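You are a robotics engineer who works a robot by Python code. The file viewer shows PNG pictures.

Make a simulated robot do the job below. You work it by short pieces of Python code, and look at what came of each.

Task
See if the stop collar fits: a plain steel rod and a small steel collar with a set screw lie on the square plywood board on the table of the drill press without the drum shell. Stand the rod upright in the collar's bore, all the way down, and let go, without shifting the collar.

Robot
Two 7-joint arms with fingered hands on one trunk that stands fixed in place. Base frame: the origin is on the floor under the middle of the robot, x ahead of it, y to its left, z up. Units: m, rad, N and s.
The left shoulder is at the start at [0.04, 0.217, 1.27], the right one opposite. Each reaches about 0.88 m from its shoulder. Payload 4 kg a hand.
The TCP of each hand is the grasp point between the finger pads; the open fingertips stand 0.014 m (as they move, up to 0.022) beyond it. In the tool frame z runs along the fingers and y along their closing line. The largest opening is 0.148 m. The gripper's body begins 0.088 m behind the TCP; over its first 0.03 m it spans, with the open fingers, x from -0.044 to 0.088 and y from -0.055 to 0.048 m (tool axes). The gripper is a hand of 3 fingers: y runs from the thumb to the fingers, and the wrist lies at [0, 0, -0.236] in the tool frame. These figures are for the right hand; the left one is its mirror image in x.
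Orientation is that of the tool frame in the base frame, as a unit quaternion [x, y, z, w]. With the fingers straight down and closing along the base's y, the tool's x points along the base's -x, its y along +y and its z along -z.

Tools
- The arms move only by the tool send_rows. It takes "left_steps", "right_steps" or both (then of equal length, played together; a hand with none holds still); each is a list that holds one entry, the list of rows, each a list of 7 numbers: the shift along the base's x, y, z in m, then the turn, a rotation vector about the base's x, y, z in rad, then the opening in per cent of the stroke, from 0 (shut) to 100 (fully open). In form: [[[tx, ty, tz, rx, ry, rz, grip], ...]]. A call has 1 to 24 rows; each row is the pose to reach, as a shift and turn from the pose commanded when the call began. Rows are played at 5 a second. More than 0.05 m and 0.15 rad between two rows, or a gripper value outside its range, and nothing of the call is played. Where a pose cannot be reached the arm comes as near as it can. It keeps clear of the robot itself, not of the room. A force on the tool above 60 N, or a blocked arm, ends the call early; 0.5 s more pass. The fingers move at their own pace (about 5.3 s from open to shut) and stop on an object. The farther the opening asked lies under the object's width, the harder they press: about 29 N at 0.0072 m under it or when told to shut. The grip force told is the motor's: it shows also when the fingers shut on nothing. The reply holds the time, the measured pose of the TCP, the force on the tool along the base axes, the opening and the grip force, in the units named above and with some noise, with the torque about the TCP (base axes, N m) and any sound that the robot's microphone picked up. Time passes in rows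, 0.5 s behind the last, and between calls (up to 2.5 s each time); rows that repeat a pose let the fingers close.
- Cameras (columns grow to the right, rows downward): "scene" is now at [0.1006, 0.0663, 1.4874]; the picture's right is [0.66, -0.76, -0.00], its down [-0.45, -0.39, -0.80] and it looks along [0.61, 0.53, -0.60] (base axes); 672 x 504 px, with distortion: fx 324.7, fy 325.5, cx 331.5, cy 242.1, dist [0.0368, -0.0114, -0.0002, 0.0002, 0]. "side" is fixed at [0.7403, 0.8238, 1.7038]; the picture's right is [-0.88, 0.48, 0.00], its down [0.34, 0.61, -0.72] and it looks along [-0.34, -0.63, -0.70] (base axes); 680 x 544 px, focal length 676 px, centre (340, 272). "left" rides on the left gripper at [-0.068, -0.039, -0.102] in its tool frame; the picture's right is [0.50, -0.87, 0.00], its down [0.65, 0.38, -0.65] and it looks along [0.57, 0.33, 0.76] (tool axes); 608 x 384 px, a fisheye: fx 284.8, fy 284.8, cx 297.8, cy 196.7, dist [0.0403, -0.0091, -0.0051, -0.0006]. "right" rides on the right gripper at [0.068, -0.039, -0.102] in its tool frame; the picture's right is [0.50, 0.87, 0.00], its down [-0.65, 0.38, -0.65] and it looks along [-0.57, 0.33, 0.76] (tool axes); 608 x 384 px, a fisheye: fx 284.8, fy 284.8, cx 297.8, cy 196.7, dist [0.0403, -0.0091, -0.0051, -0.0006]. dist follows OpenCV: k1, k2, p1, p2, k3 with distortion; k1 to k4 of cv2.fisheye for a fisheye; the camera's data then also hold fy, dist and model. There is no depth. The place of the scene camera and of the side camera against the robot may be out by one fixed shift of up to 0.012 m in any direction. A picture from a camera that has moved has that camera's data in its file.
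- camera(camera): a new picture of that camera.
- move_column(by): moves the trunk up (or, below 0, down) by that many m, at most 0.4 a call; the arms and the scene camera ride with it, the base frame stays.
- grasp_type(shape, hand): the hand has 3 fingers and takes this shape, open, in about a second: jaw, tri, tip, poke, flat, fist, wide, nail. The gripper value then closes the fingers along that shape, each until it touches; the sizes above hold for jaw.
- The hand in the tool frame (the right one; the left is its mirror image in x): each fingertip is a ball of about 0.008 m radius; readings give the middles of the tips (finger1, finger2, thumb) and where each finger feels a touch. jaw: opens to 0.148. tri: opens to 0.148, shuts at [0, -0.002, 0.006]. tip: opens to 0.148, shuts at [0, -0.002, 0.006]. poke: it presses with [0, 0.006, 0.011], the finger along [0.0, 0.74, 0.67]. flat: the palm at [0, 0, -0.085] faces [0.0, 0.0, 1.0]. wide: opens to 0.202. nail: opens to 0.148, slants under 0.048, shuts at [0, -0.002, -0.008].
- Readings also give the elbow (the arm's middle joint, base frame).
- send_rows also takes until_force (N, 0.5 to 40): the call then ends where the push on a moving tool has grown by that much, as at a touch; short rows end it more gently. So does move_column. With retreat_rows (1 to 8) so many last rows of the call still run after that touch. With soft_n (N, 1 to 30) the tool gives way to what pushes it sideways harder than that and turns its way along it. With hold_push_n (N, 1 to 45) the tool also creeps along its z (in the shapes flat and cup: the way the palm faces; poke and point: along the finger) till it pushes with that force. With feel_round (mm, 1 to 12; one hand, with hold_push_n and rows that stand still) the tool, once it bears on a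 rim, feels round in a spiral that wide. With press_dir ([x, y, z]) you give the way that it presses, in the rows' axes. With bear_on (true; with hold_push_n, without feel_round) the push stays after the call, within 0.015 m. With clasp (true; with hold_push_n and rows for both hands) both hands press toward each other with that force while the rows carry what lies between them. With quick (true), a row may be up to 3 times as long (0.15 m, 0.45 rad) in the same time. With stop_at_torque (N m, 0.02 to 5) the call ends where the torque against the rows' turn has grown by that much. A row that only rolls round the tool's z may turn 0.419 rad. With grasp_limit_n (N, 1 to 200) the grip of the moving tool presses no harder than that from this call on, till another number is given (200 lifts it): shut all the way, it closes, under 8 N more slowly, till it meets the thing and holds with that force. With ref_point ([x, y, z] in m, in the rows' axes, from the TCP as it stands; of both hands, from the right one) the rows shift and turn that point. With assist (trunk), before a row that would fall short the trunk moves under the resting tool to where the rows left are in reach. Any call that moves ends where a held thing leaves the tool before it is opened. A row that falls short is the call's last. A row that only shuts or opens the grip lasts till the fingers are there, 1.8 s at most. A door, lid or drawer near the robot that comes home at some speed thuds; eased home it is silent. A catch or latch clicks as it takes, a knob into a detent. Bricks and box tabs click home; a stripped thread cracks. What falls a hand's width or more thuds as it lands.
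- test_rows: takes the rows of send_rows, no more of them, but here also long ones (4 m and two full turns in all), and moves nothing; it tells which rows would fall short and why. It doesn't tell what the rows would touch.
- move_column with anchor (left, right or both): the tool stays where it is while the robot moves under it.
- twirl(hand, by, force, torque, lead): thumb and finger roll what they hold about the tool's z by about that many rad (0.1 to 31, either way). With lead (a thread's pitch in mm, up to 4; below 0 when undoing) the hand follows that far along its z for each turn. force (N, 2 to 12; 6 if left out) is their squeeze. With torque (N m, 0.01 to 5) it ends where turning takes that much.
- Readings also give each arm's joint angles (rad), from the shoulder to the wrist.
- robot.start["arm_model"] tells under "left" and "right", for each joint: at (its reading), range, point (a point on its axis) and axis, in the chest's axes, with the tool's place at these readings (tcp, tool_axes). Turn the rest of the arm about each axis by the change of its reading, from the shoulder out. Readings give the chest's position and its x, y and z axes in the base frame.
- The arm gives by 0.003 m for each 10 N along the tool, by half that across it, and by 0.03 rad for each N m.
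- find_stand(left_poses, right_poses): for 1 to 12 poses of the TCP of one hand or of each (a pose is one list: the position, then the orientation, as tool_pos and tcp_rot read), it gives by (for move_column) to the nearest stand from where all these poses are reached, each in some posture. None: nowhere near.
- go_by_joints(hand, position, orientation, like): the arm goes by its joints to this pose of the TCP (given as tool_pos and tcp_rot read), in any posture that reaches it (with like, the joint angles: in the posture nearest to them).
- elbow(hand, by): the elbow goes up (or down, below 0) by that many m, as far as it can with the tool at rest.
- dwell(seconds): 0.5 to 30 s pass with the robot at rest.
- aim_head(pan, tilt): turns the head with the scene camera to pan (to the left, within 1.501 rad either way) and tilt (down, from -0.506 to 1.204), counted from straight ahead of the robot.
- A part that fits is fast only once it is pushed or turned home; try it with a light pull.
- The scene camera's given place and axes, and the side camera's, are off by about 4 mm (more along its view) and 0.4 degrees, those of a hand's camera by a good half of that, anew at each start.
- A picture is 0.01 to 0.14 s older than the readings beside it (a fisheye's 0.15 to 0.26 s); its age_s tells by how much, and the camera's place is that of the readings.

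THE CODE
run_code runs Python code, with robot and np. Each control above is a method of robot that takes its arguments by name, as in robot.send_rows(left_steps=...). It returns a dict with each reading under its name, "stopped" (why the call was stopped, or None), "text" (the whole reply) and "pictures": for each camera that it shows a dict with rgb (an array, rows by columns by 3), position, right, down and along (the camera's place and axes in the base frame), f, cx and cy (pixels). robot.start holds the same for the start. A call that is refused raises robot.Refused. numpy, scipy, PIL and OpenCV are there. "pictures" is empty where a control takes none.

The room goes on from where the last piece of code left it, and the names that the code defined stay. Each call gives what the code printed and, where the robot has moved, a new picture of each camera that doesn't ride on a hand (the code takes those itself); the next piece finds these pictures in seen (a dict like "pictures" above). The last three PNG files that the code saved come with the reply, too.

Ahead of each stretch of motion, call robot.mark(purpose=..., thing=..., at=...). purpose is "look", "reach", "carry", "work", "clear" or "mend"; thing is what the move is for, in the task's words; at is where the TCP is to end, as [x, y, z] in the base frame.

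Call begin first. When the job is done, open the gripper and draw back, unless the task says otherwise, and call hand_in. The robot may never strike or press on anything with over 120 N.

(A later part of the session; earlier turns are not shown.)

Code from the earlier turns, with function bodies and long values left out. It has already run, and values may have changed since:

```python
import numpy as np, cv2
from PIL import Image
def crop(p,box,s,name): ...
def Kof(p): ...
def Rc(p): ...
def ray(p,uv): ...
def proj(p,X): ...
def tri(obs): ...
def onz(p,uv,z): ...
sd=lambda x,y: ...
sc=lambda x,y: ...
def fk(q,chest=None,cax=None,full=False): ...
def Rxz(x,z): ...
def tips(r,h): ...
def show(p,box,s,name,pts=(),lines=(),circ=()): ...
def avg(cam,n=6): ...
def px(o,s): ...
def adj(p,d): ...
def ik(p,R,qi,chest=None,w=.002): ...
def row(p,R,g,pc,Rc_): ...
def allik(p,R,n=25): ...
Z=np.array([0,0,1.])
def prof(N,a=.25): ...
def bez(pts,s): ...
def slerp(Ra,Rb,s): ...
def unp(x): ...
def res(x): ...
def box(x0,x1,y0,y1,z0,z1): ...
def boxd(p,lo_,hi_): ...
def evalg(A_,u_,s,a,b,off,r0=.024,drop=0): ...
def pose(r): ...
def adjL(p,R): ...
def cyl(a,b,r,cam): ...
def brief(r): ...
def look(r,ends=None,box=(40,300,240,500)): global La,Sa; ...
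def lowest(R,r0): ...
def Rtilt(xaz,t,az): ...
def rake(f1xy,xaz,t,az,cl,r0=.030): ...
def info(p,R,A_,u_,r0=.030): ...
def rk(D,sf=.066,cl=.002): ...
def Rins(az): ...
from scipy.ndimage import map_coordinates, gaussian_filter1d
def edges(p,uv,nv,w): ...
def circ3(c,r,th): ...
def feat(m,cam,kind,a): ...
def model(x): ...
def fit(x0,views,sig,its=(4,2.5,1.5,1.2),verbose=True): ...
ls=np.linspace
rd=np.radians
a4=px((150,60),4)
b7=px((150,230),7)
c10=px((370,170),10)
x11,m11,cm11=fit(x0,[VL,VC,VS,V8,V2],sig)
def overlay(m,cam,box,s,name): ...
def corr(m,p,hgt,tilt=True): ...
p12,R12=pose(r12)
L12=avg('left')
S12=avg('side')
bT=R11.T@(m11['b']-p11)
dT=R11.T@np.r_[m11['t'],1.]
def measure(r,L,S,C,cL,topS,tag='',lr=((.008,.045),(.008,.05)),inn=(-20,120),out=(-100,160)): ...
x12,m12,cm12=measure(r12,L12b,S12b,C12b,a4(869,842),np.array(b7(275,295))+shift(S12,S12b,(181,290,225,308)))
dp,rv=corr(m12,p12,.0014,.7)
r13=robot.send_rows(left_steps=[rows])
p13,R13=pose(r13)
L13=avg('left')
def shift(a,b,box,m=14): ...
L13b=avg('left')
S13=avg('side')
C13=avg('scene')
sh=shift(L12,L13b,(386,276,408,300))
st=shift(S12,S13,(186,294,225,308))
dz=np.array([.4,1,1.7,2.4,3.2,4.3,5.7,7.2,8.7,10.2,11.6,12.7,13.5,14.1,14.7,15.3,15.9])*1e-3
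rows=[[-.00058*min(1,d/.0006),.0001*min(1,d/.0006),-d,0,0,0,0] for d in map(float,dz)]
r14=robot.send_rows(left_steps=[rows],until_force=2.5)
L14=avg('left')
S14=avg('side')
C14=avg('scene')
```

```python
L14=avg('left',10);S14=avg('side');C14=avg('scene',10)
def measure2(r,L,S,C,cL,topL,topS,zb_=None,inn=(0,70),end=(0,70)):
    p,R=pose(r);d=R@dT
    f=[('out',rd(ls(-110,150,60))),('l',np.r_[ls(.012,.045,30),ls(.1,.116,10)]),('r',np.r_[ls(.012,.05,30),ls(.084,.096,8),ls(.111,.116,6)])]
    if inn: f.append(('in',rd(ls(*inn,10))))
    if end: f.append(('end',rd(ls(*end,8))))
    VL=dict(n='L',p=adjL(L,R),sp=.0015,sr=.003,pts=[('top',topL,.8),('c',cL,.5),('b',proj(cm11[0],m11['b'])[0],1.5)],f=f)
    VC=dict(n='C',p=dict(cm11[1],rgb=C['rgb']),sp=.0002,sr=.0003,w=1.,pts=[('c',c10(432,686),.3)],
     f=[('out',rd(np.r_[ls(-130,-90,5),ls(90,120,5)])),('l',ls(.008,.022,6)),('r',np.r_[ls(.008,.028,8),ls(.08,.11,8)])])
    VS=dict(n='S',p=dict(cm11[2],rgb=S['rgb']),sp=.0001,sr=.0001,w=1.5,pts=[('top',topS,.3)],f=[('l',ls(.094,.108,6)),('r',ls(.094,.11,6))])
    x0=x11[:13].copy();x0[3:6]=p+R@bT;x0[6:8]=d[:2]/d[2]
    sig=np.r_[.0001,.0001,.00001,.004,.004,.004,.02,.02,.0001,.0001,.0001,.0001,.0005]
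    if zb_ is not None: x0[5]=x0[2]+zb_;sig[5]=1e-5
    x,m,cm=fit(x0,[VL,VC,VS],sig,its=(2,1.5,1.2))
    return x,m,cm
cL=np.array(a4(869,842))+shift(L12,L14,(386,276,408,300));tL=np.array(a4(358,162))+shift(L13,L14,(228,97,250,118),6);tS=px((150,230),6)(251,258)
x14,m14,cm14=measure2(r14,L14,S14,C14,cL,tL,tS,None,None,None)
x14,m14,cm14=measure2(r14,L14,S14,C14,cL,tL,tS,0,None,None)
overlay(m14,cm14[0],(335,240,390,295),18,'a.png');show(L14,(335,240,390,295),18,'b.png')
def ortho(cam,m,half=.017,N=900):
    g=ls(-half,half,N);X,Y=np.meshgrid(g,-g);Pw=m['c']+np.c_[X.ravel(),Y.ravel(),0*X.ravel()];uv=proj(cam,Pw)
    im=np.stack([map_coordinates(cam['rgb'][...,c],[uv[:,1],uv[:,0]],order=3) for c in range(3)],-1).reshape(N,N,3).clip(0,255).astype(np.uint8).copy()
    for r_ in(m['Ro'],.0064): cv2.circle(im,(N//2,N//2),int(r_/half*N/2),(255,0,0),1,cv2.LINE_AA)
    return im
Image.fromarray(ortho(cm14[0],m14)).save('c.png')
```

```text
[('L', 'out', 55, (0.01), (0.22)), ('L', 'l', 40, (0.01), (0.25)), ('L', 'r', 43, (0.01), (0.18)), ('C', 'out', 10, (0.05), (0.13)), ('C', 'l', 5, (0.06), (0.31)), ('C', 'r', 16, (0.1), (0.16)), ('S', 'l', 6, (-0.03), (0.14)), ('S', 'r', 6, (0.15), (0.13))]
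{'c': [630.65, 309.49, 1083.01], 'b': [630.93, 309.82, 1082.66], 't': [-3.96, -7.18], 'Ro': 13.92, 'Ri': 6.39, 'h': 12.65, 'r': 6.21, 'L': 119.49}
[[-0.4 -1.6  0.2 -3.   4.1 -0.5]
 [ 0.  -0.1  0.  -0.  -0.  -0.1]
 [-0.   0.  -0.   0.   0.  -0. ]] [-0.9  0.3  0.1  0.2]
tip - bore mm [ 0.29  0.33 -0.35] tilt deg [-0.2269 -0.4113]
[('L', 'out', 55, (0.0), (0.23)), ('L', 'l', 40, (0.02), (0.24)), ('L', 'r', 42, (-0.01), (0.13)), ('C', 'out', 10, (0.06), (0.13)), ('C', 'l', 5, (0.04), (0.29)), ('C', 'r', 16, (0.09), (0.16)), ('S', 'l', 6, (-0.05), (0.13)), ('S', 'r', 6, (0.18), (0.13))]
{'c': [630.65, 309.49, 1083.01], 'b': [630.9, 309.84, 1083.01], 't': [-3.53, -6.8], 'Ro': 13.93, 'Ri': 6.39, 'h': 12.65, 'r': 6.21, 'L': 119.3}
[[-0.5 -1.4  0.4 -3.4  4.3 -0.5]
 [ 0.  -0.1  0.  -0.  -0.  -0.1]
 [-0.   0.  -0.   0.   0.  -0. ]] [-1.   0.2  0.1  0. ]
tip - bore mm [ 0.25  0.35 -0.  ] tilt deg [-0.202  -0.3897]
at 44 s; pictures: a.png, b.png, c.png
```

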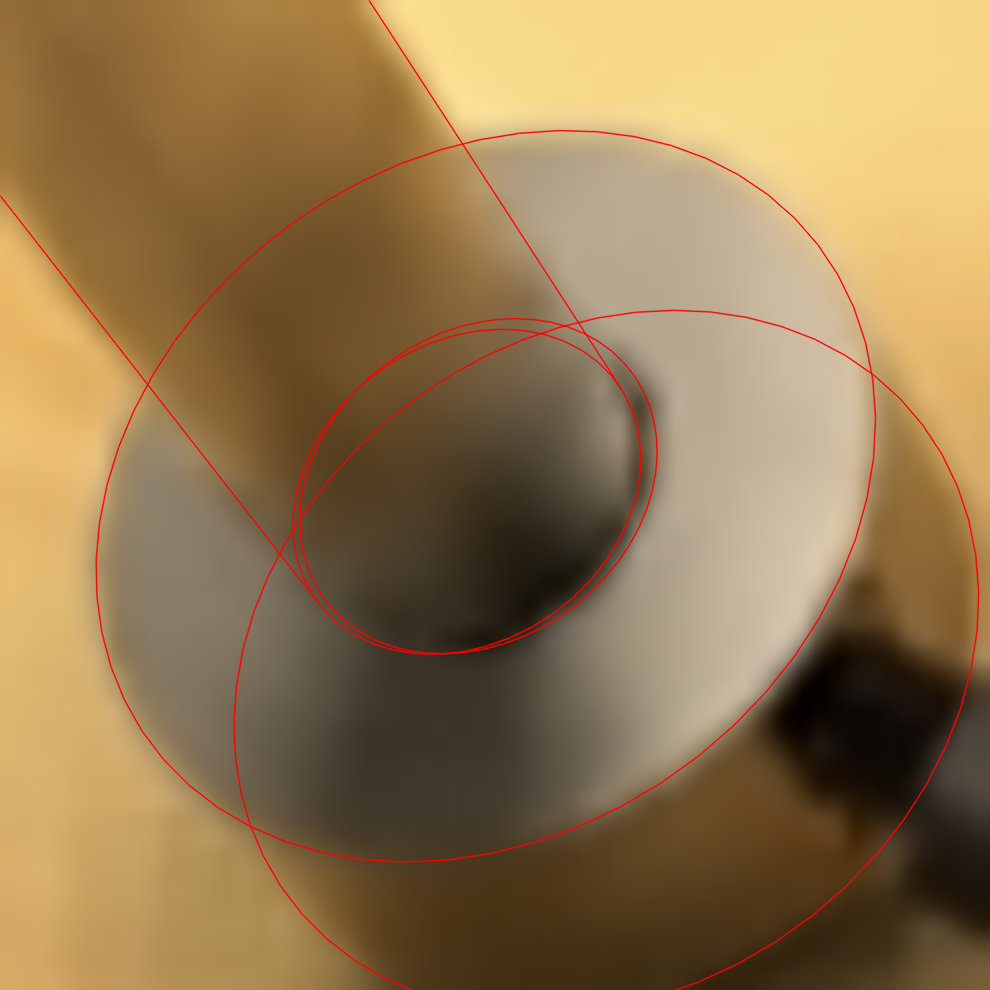

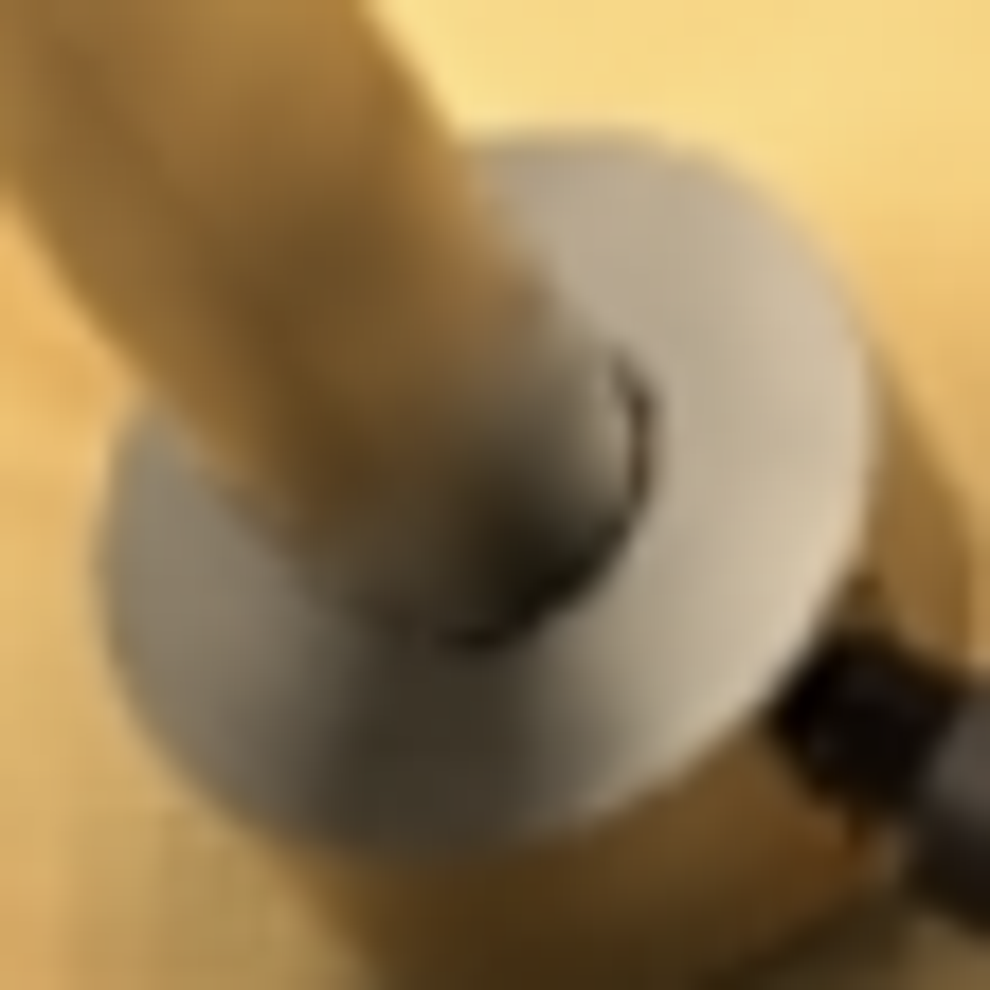

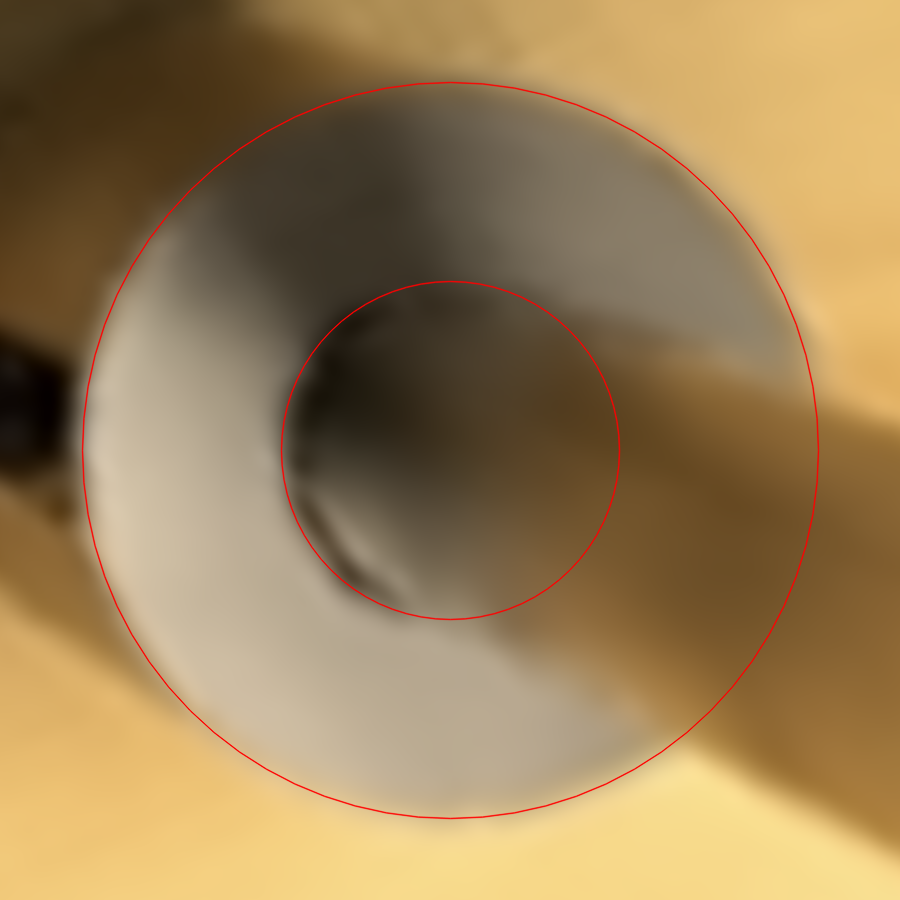

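```python
e=np.array([-.62,-.78,0]);rv=np.array([e[1],-e[0],0])*.0007/.073;dp=e*.0003+Z*.0001
rows=[[float(a) for a in np.r_[dp*s,rv*s,0]] for s in(.25,.5,.75,1,1,1)]
r15=robot.send_rows(left_steps=[rows]);brief(r15)
def snap(r,Lp,Sp,cLp,tLp,tSp,zb_=None,**k):
    L=avg('left',8);S=avg('side');C=avg('scene',8)
    bx=lambda c,dx0,dy0,dx1,dy1:(int(c[0]+dx0),int(c[1]+dy0),int(c[0]+dx1),int(c[1]+dy1))
    c=cLp+shift(Lp,L,bx(cLp,19,6,41,30));t=tLp+shift(Lp,L,bx(tLp,-11,-3,11,18),6);s=tSp+shift(Sp,S,bx(tSp,-4,-3,6,12),12)
    print('collar in L',c-cLp,'top in L',t-tLp,'top in S',s-tSp,'screw in scene',shift(C13,C,(403,240,420,251),4))
    x,m,cm=measure2(r,L,S,C,c,t,s,zb_,None,None)
    Image.fromarray(np.hstack([show(Lp,(330,232,400,302),11,None),show(L,(330,232,400,302),11,None)])).save('a.png');Image.fromarray(ortho(cm[0],m)).save('b.png')
    return (L,S,c,t,s),m,cm
st14=(L14,S14,cL,tL,np.array(tS))
st15,m15,cm15=snap(r15,*st14)
```

```text
time_s: 45.0
left_tool_pos: [0.6384, 0.3087, 1.1539]
left_tcp_rot: [0.269, 0.657, -0.272, 0.649]
left_contact_force: [0.5, 0.1, -0.8]
left_mean force: [-0.07, 0.33, -1.15]
left_moment: [0.0, 0.03, 0.04]
left_finger_gap: 0.0163
left_gripper_force: 5.8
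left_shape: nail
left_fingertips: [[-0.0102, 0.0068, -0.0097], [0.0097, 0.0084, -0.0103], [0.0002, -0.0172, -0.0089]]
left_touch: [[-0.0092, 0.0011, -0.0067], [0.009, 0.0011, -0.0065], [0.0006, -0.0109, -0.0078]]
left_joint angles: [1.801, 0.073, 2.3, 1.525, 1.239, 2.683, 1.206]
left_elbow: [0.4009, 0.2657, 1.3319]
left joints allow a turn about the tool's z of: [4.363, -1.745]
chest position: [0.0055, 0.0027, 1.2667]
collar in L [0.25  1.375] top in L [0.625 0.   ] top in S [-0.125  0.375] screw in scene [0. 0.]
[('L', 'out', 56, (-0.01), (0.22)), ('L', 'l', 38, (0.02), (0.25)), ('L', 'r', 42, (-0.0), (0.1)), ('C', 'out', 10, (0.06), (0.11)), ('C', 'l', 5, (-0.04), (0.08)), ('C', 'r', 16, (0.05), (0.14)), ('S', 'l', 6, (-0.03), (0.21)), ('S', 'r', 6, (0.12), (0.2))]
{'c': [630.63, 309.47, 1083.01], 'b': [631.08, 309.78, 1083.16], 't': [-0.19, 1.45], 'Ro': 13.93, 'Ri': 6.39, 'h': 12.65, 'r': 6.21, 'L': 119.5}
[[-1.  -0.5  0.  -1.1  1.3 -0.3]
 [ 0.  -0.   0.   0.  -0.  -0. ]
 [-0.   0.  -0.   0.   0.  -0. ]] [-1.1  0.4 -0.3  0.3]
tip - bore mm [0.45 0.31 0.15] tilt deg [-0.0108  0.083 ]
at 45 s; pictures: scene, side, a.png, b.png
```

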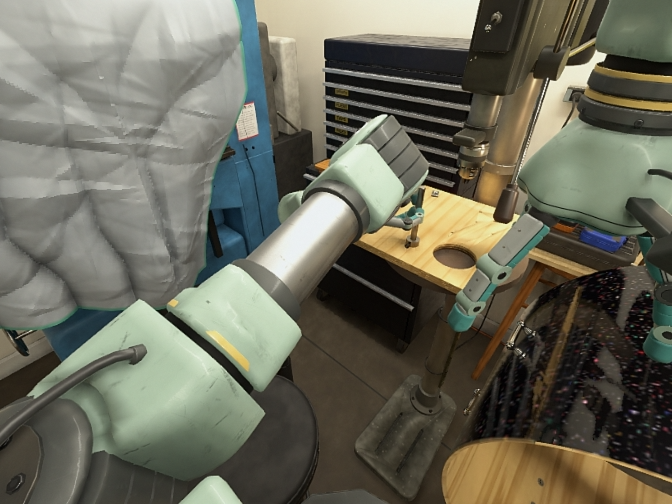

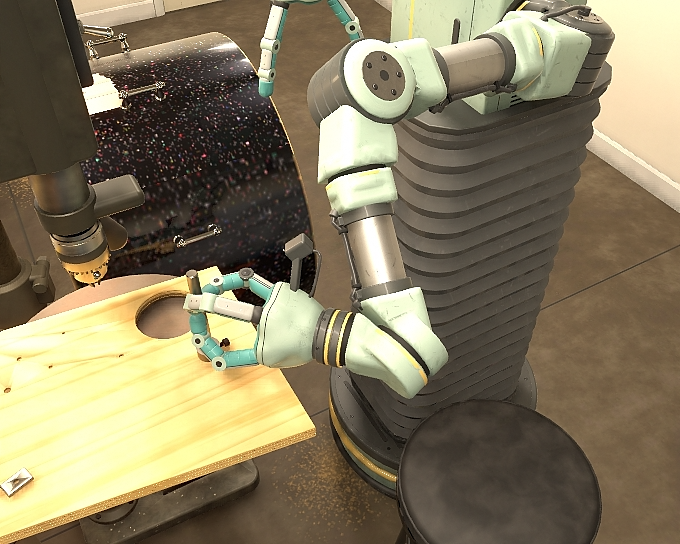

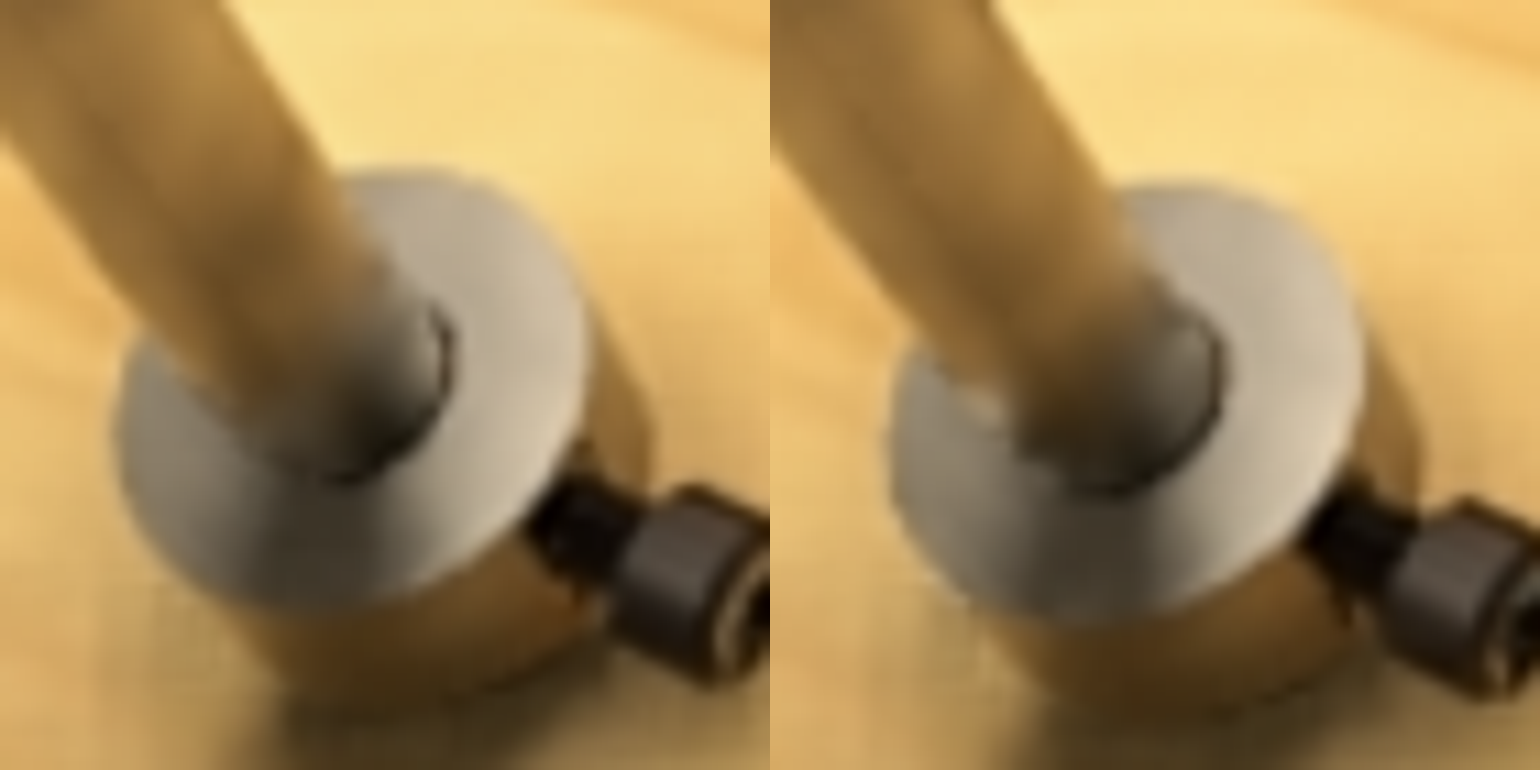

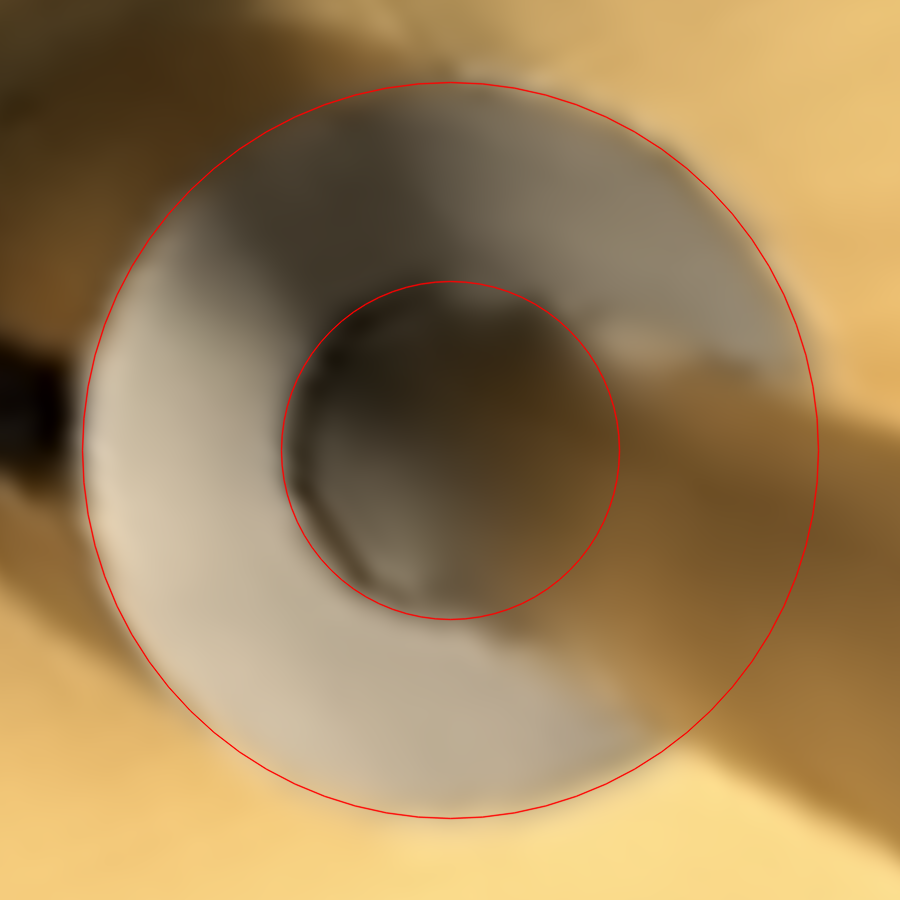

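```python
dp=np.r_[(m15['c']-m15['b'])[:2],-.0001]
rows=[[float(a) for a in np.r_[dp*s,0,0,0,0]] for s in(.7,1,1)]
r16=robot.send_rows(left_steps=[rows]);brief(r16)
st16,m16,cm16=snap(r16,*st15)
```

```text
time_s: 45.7
left_tool_pos: [0.6375, 0.3098, 1.1545]
left_tcp_rot: [0.269, 0.657, -0.272, 0.649]
left_contact_force: [0.5, -0.1, -0.9]
left_moment: [0.02, -0.03, -0.02]
left_finger_gap: 0.0165
left_gripper_force: 5.9
left_shape: nail
left_fingertips: [[-0.0102, 0.0068, -0.0097], [0.0097, 0.0084, -0.0103], [0.0002, -0.0172, -0.0089]]
left_touch: [[-0.0096, 0.0013, -0.0077], [0.0084, 0.0006, -0.0062], [0.0, -0.0109, -0.0077]]
left_joint angles: [1.805, 0.075, 2.304, 1.529, 1.236, 2.683, 1.203]
left_elbow: [0.3957, 0.264, 1.3341]
left joints allow a turn about the tool's z of: [4.363, -1.745]
chest position: [0.0055, 0.0026, 1.2667]
collar in L [-1.125 -0.25 ] top in L [ 0.625 -0.125] top in S [ 1.  -0.5] screw in scene [0. 0.]
[('L', 'out', 58, (-0.0), (0.22)), ('L', 'l', 39, (-0.0), (0.17)), ('L', 'r', 43, (-0.0), (0.15)), ('C', 'out', 10, (0.07), (0.09)), ('C', 'l', 6, (0.05), (0.3)), ('C', 'r', 16, (0.01), (0.12)), ('S', 'l', 6, (-0.02), (0.19)), ('S', 'r', 6, (0.09), (0.13))]
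{'c': [630.62, 309.48, 1083.01], 'b': [630.9, 309.88, 1083.12], 't': [-8.44, -1.57], 'Ro': 13.94, 'Ri': 6.39, 'h': 12.65, 'r': 6.22, 'L': 119.49}
[[-0.  -1.5  0.8 -2.9  0.3 -0.4]
 [ 0.  -0.   0.   0.  -0.  -0. ]
 [-0.   0.  -0.   0.   0.  -0. ]] [-0.9  0.3 -0.3  0.3]
tip - bore mm [0.28 0.4  0.11] tilt deg [-0.4835 -0.09  ]
at 46 s; pictures: scene, side, a.png, b.png
```

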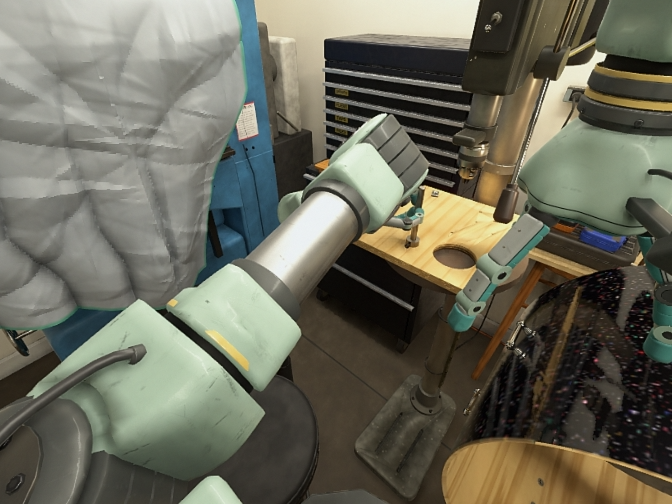

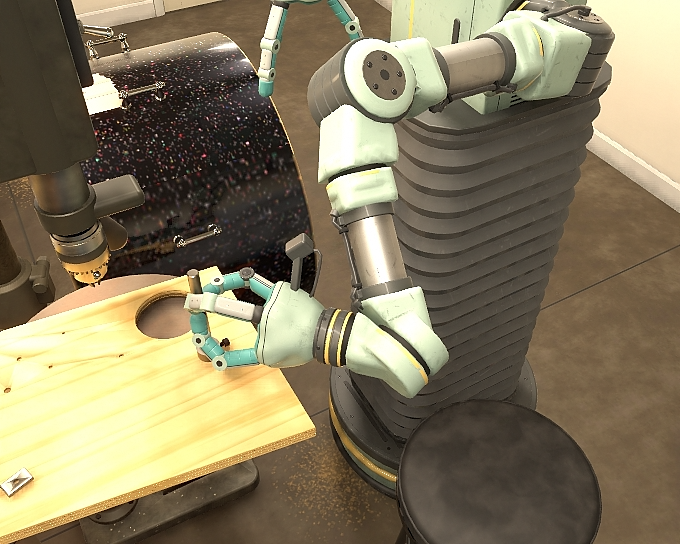

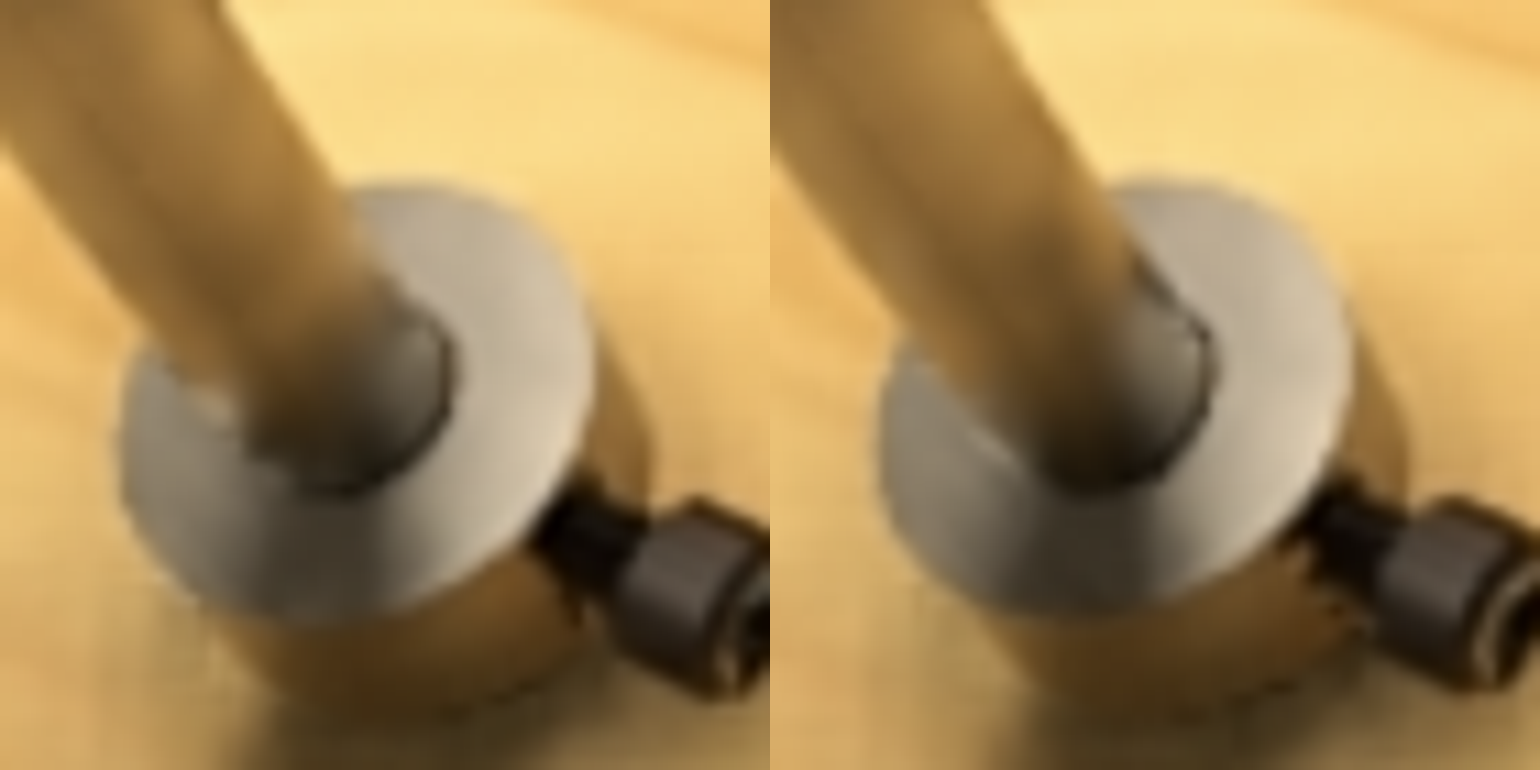

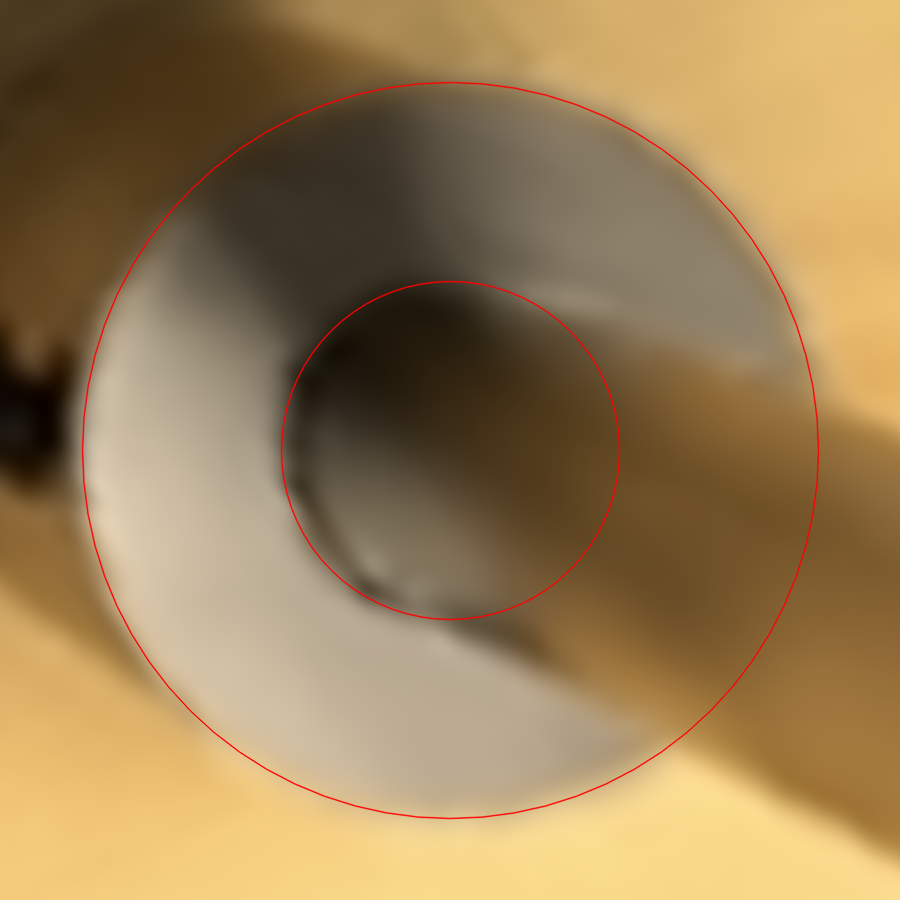

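```python
e=np.array([-.55,-.835,0]);rv=np.array([e[1],-e[0],0])*.0005/.073;dp=e*.0006-Z*.0002
rows=[[float(a) for a in np.r_[dp*s,rv*s,0]] for s in(.25,.5,.75,1,1,1)]
r17=robot.send_rows(left_steps=[rows]);brief(r17)
st17,m17,cm17=snap(r17,*st16)
```

```text
time_s: 47.0
left_tool_pos: [0.6379, 0.3082, 1.1536]
left_tcp_rot: [0.27, 0.657, -0.272, 0.649]
left_contact_force: [-0.3, -1.0, -1.5]
left_mean force: [-0.06, 0.35, -1.18]
left_moment: [0.01, -0.03, -0.02]
left_finger_gap: 0.0165
left_gripper_force: 6.1
left_shape: nail
left_fingertips: [[-0.0102, 0.0068, -0.0097], [0.0097, 0.0084, -0.0103], [0.0002, -0.0172, -0.0089]]
left_touch: [[-0.0094, 0.0012, -0.0072], [0.0085, 0.0013, -0.0061], [-0.0001, -0.0116, -0.0073]]
left_joint angles: [1.805, 0.073, 2.304, 1.532, 1.236, 2.683, 1.201]
left_elbow: [0.3957, 0.264, 1.3341]
left joints allow a turn about the tool's z of: [4.363, -1.745]
chest position: [0.0055, 0.0027, 1.2667]
collar in L [-1.  1.] top in L [ 0.625 -0.5  ] top in S [-0.125 -0.75 ] screw in scene [0. 0.]
[('L', 'out', 55, (-0.01), (0.2)), ('L', 'l', 40, (-0.01), (0.21)), ('L', 'r', 44, (0.03), (0.26)), ('C', 'out', 10, (0.08), (0.15)), ('C', 'l', 6, (0.05), (0.33)), ('C', 'r', 16, (0.05), (0.1)), ('S', 'l', 6, (0.03), (0.15)), ('S', 'r', 6, (0.12), (0.17))]
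{'c': [630.63, 309.48, 1083.01], 'b': [630.78, 309.67, 1082.91], 't': [-8.78, -11.06], 'Ro': 13.97, 'Ri': 6.39, 'h': 12.65, 'r': 6.21, 'L': 119.5}
[[-0.3 -1.2  0.1 -0.4  2.  -0.4]
 [ 0.  -0.   0.  -0.  -0.  -0. ]
 [-0.   0.  -0.   0.   0.  -0. ]] [-0.8  0.2 -0.9  0.5]
tip - bore mm [ 0.15  0.2  -0.1 ] tilt deg [-0.5029 -0.634 ]
at 47 s; pictures: scene, side, a.png, b.png
```

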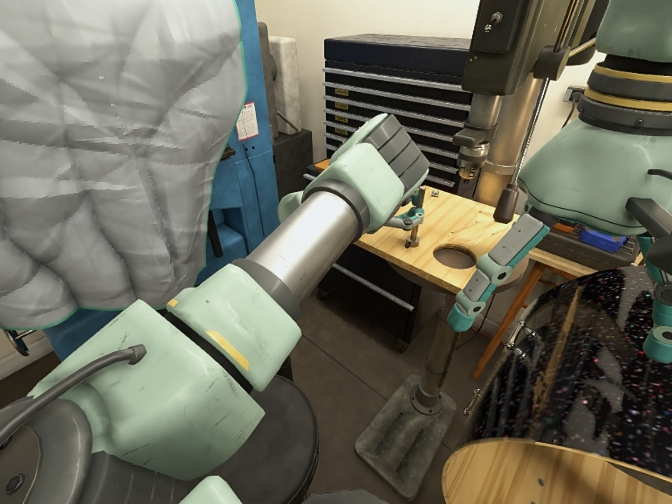

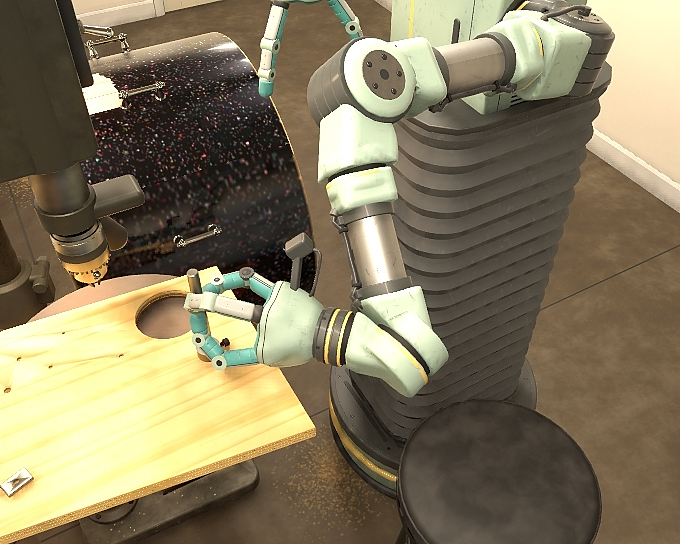

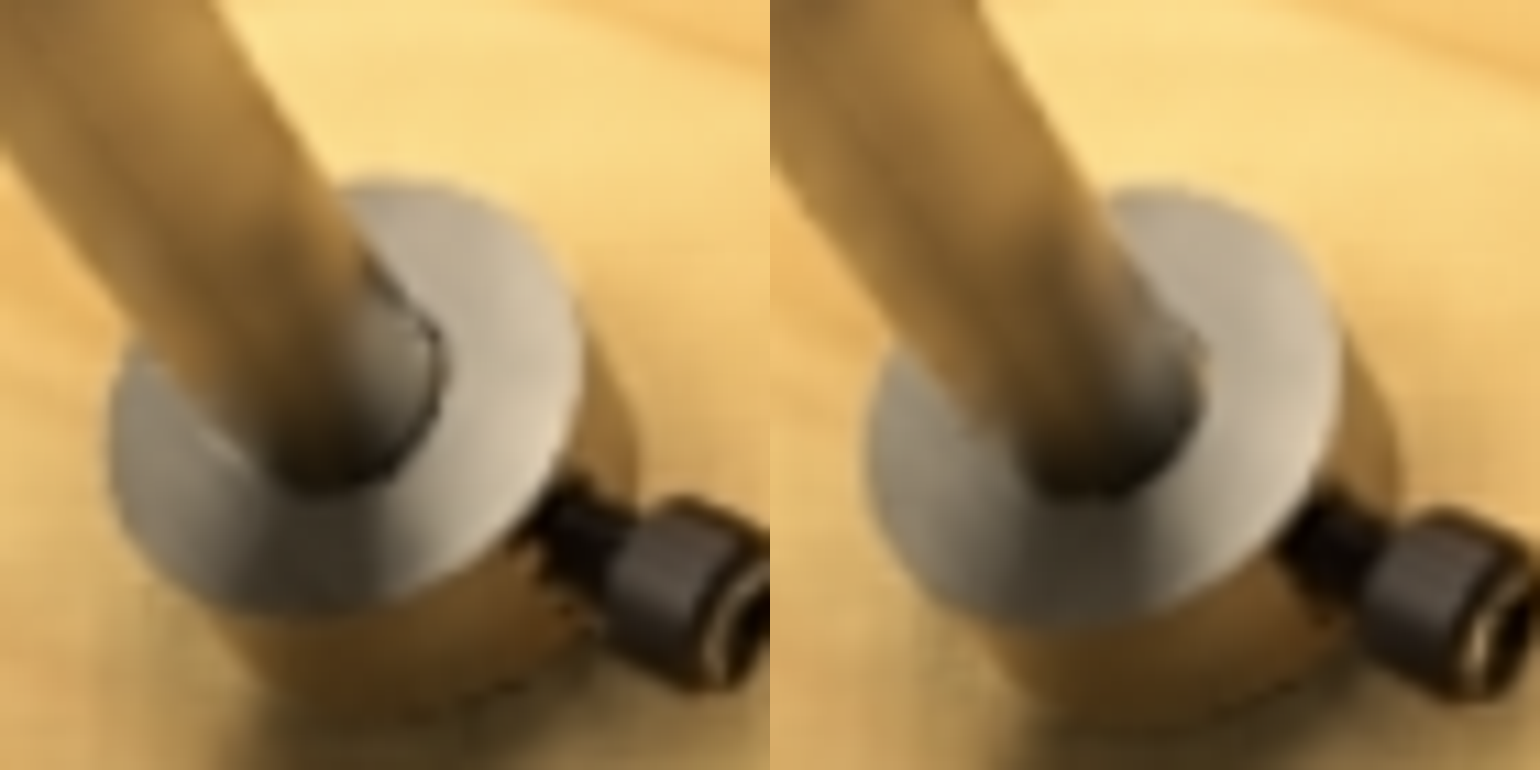

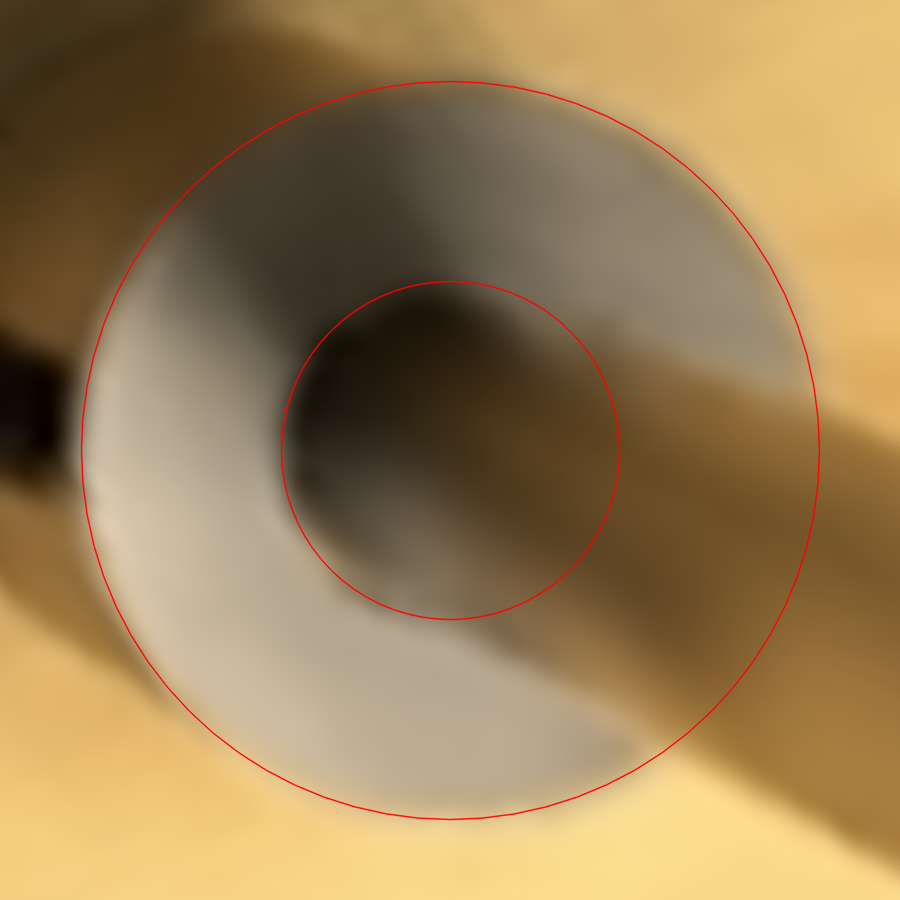

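```python
dz=np.array([.4,.9,1.5,2.1,2.8,3.6,4.6,5.8,7.2,8.6,10,11.1,12,12.7,13.3,13.9,14.4])*1e-3
rows=[[float(np.clip((d-.002)/.003,0,1)*.0005),float(np.clip((d-.002)/.003,0,1)*.0006),-d,0,0,0,0] for d in map(float,dz)]
r18=robot.send_rows(left_steps=[rows],until_force=2.5);brief(r18);p18,R18=pose(r18)
L18=avg('left');S18=avg('side');C18=avg('scene')
print('screw scene',shift(C13,C18,(403,240,420,251),4),'rod top in hand',shift(st17[0],L18,(230,97,252,118),6))
show(L18,(150,60,470,330),4,'a.png');show(S18,(150,230,300,400),6,'b.png');show(C18,(370,170,460,260),10,'c.png');
```

```text
time_s: 51.2
left_tool_pos: [0.6385, 0.3089, 1.141]
left_tcp_rot: [0.269, 0.658, -0.272, 0.648]
left_contact_force: [-1.7, -0.2, 1.0]
left_moment: [-0.01, 0.0, 0.01]
left_finger_gap: 0.0166
left_gripper_force: 5.5
left_shape: nail
left_fingertips: [[-0.0102, 0.0068, -0.0097], [0.0097, 0.0084, -0.0103], [0.0002, -0.0172, -0.0089]]
left_touch: [[-0.0094, 0.0005, -0.0071], [0.0087, 0.0005, -0.0063], [-0.0006, -0.0112, -0.0087]]
left_joint angles: [1.772, 0.077, 2.307, 1.508, 1.255, 2.683, 1.199]
left_elbow: [0.3991, 0.2639, 1.3225]
left joints allow a turn about the tool's z of: [4.363, -1.745]
chest position: [0.0054, 0.0026, 1.2667]
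stopped in row 17 (left hand): the force on the tool changed by as much as was asked; the commanded pose now lies on the row's line, as far along as the tool got
screw scene [0. 0.] rod top in hand [-1.875  0.125]
at 51 s; pictures: scene, side, a.png, b.png, c.png
```

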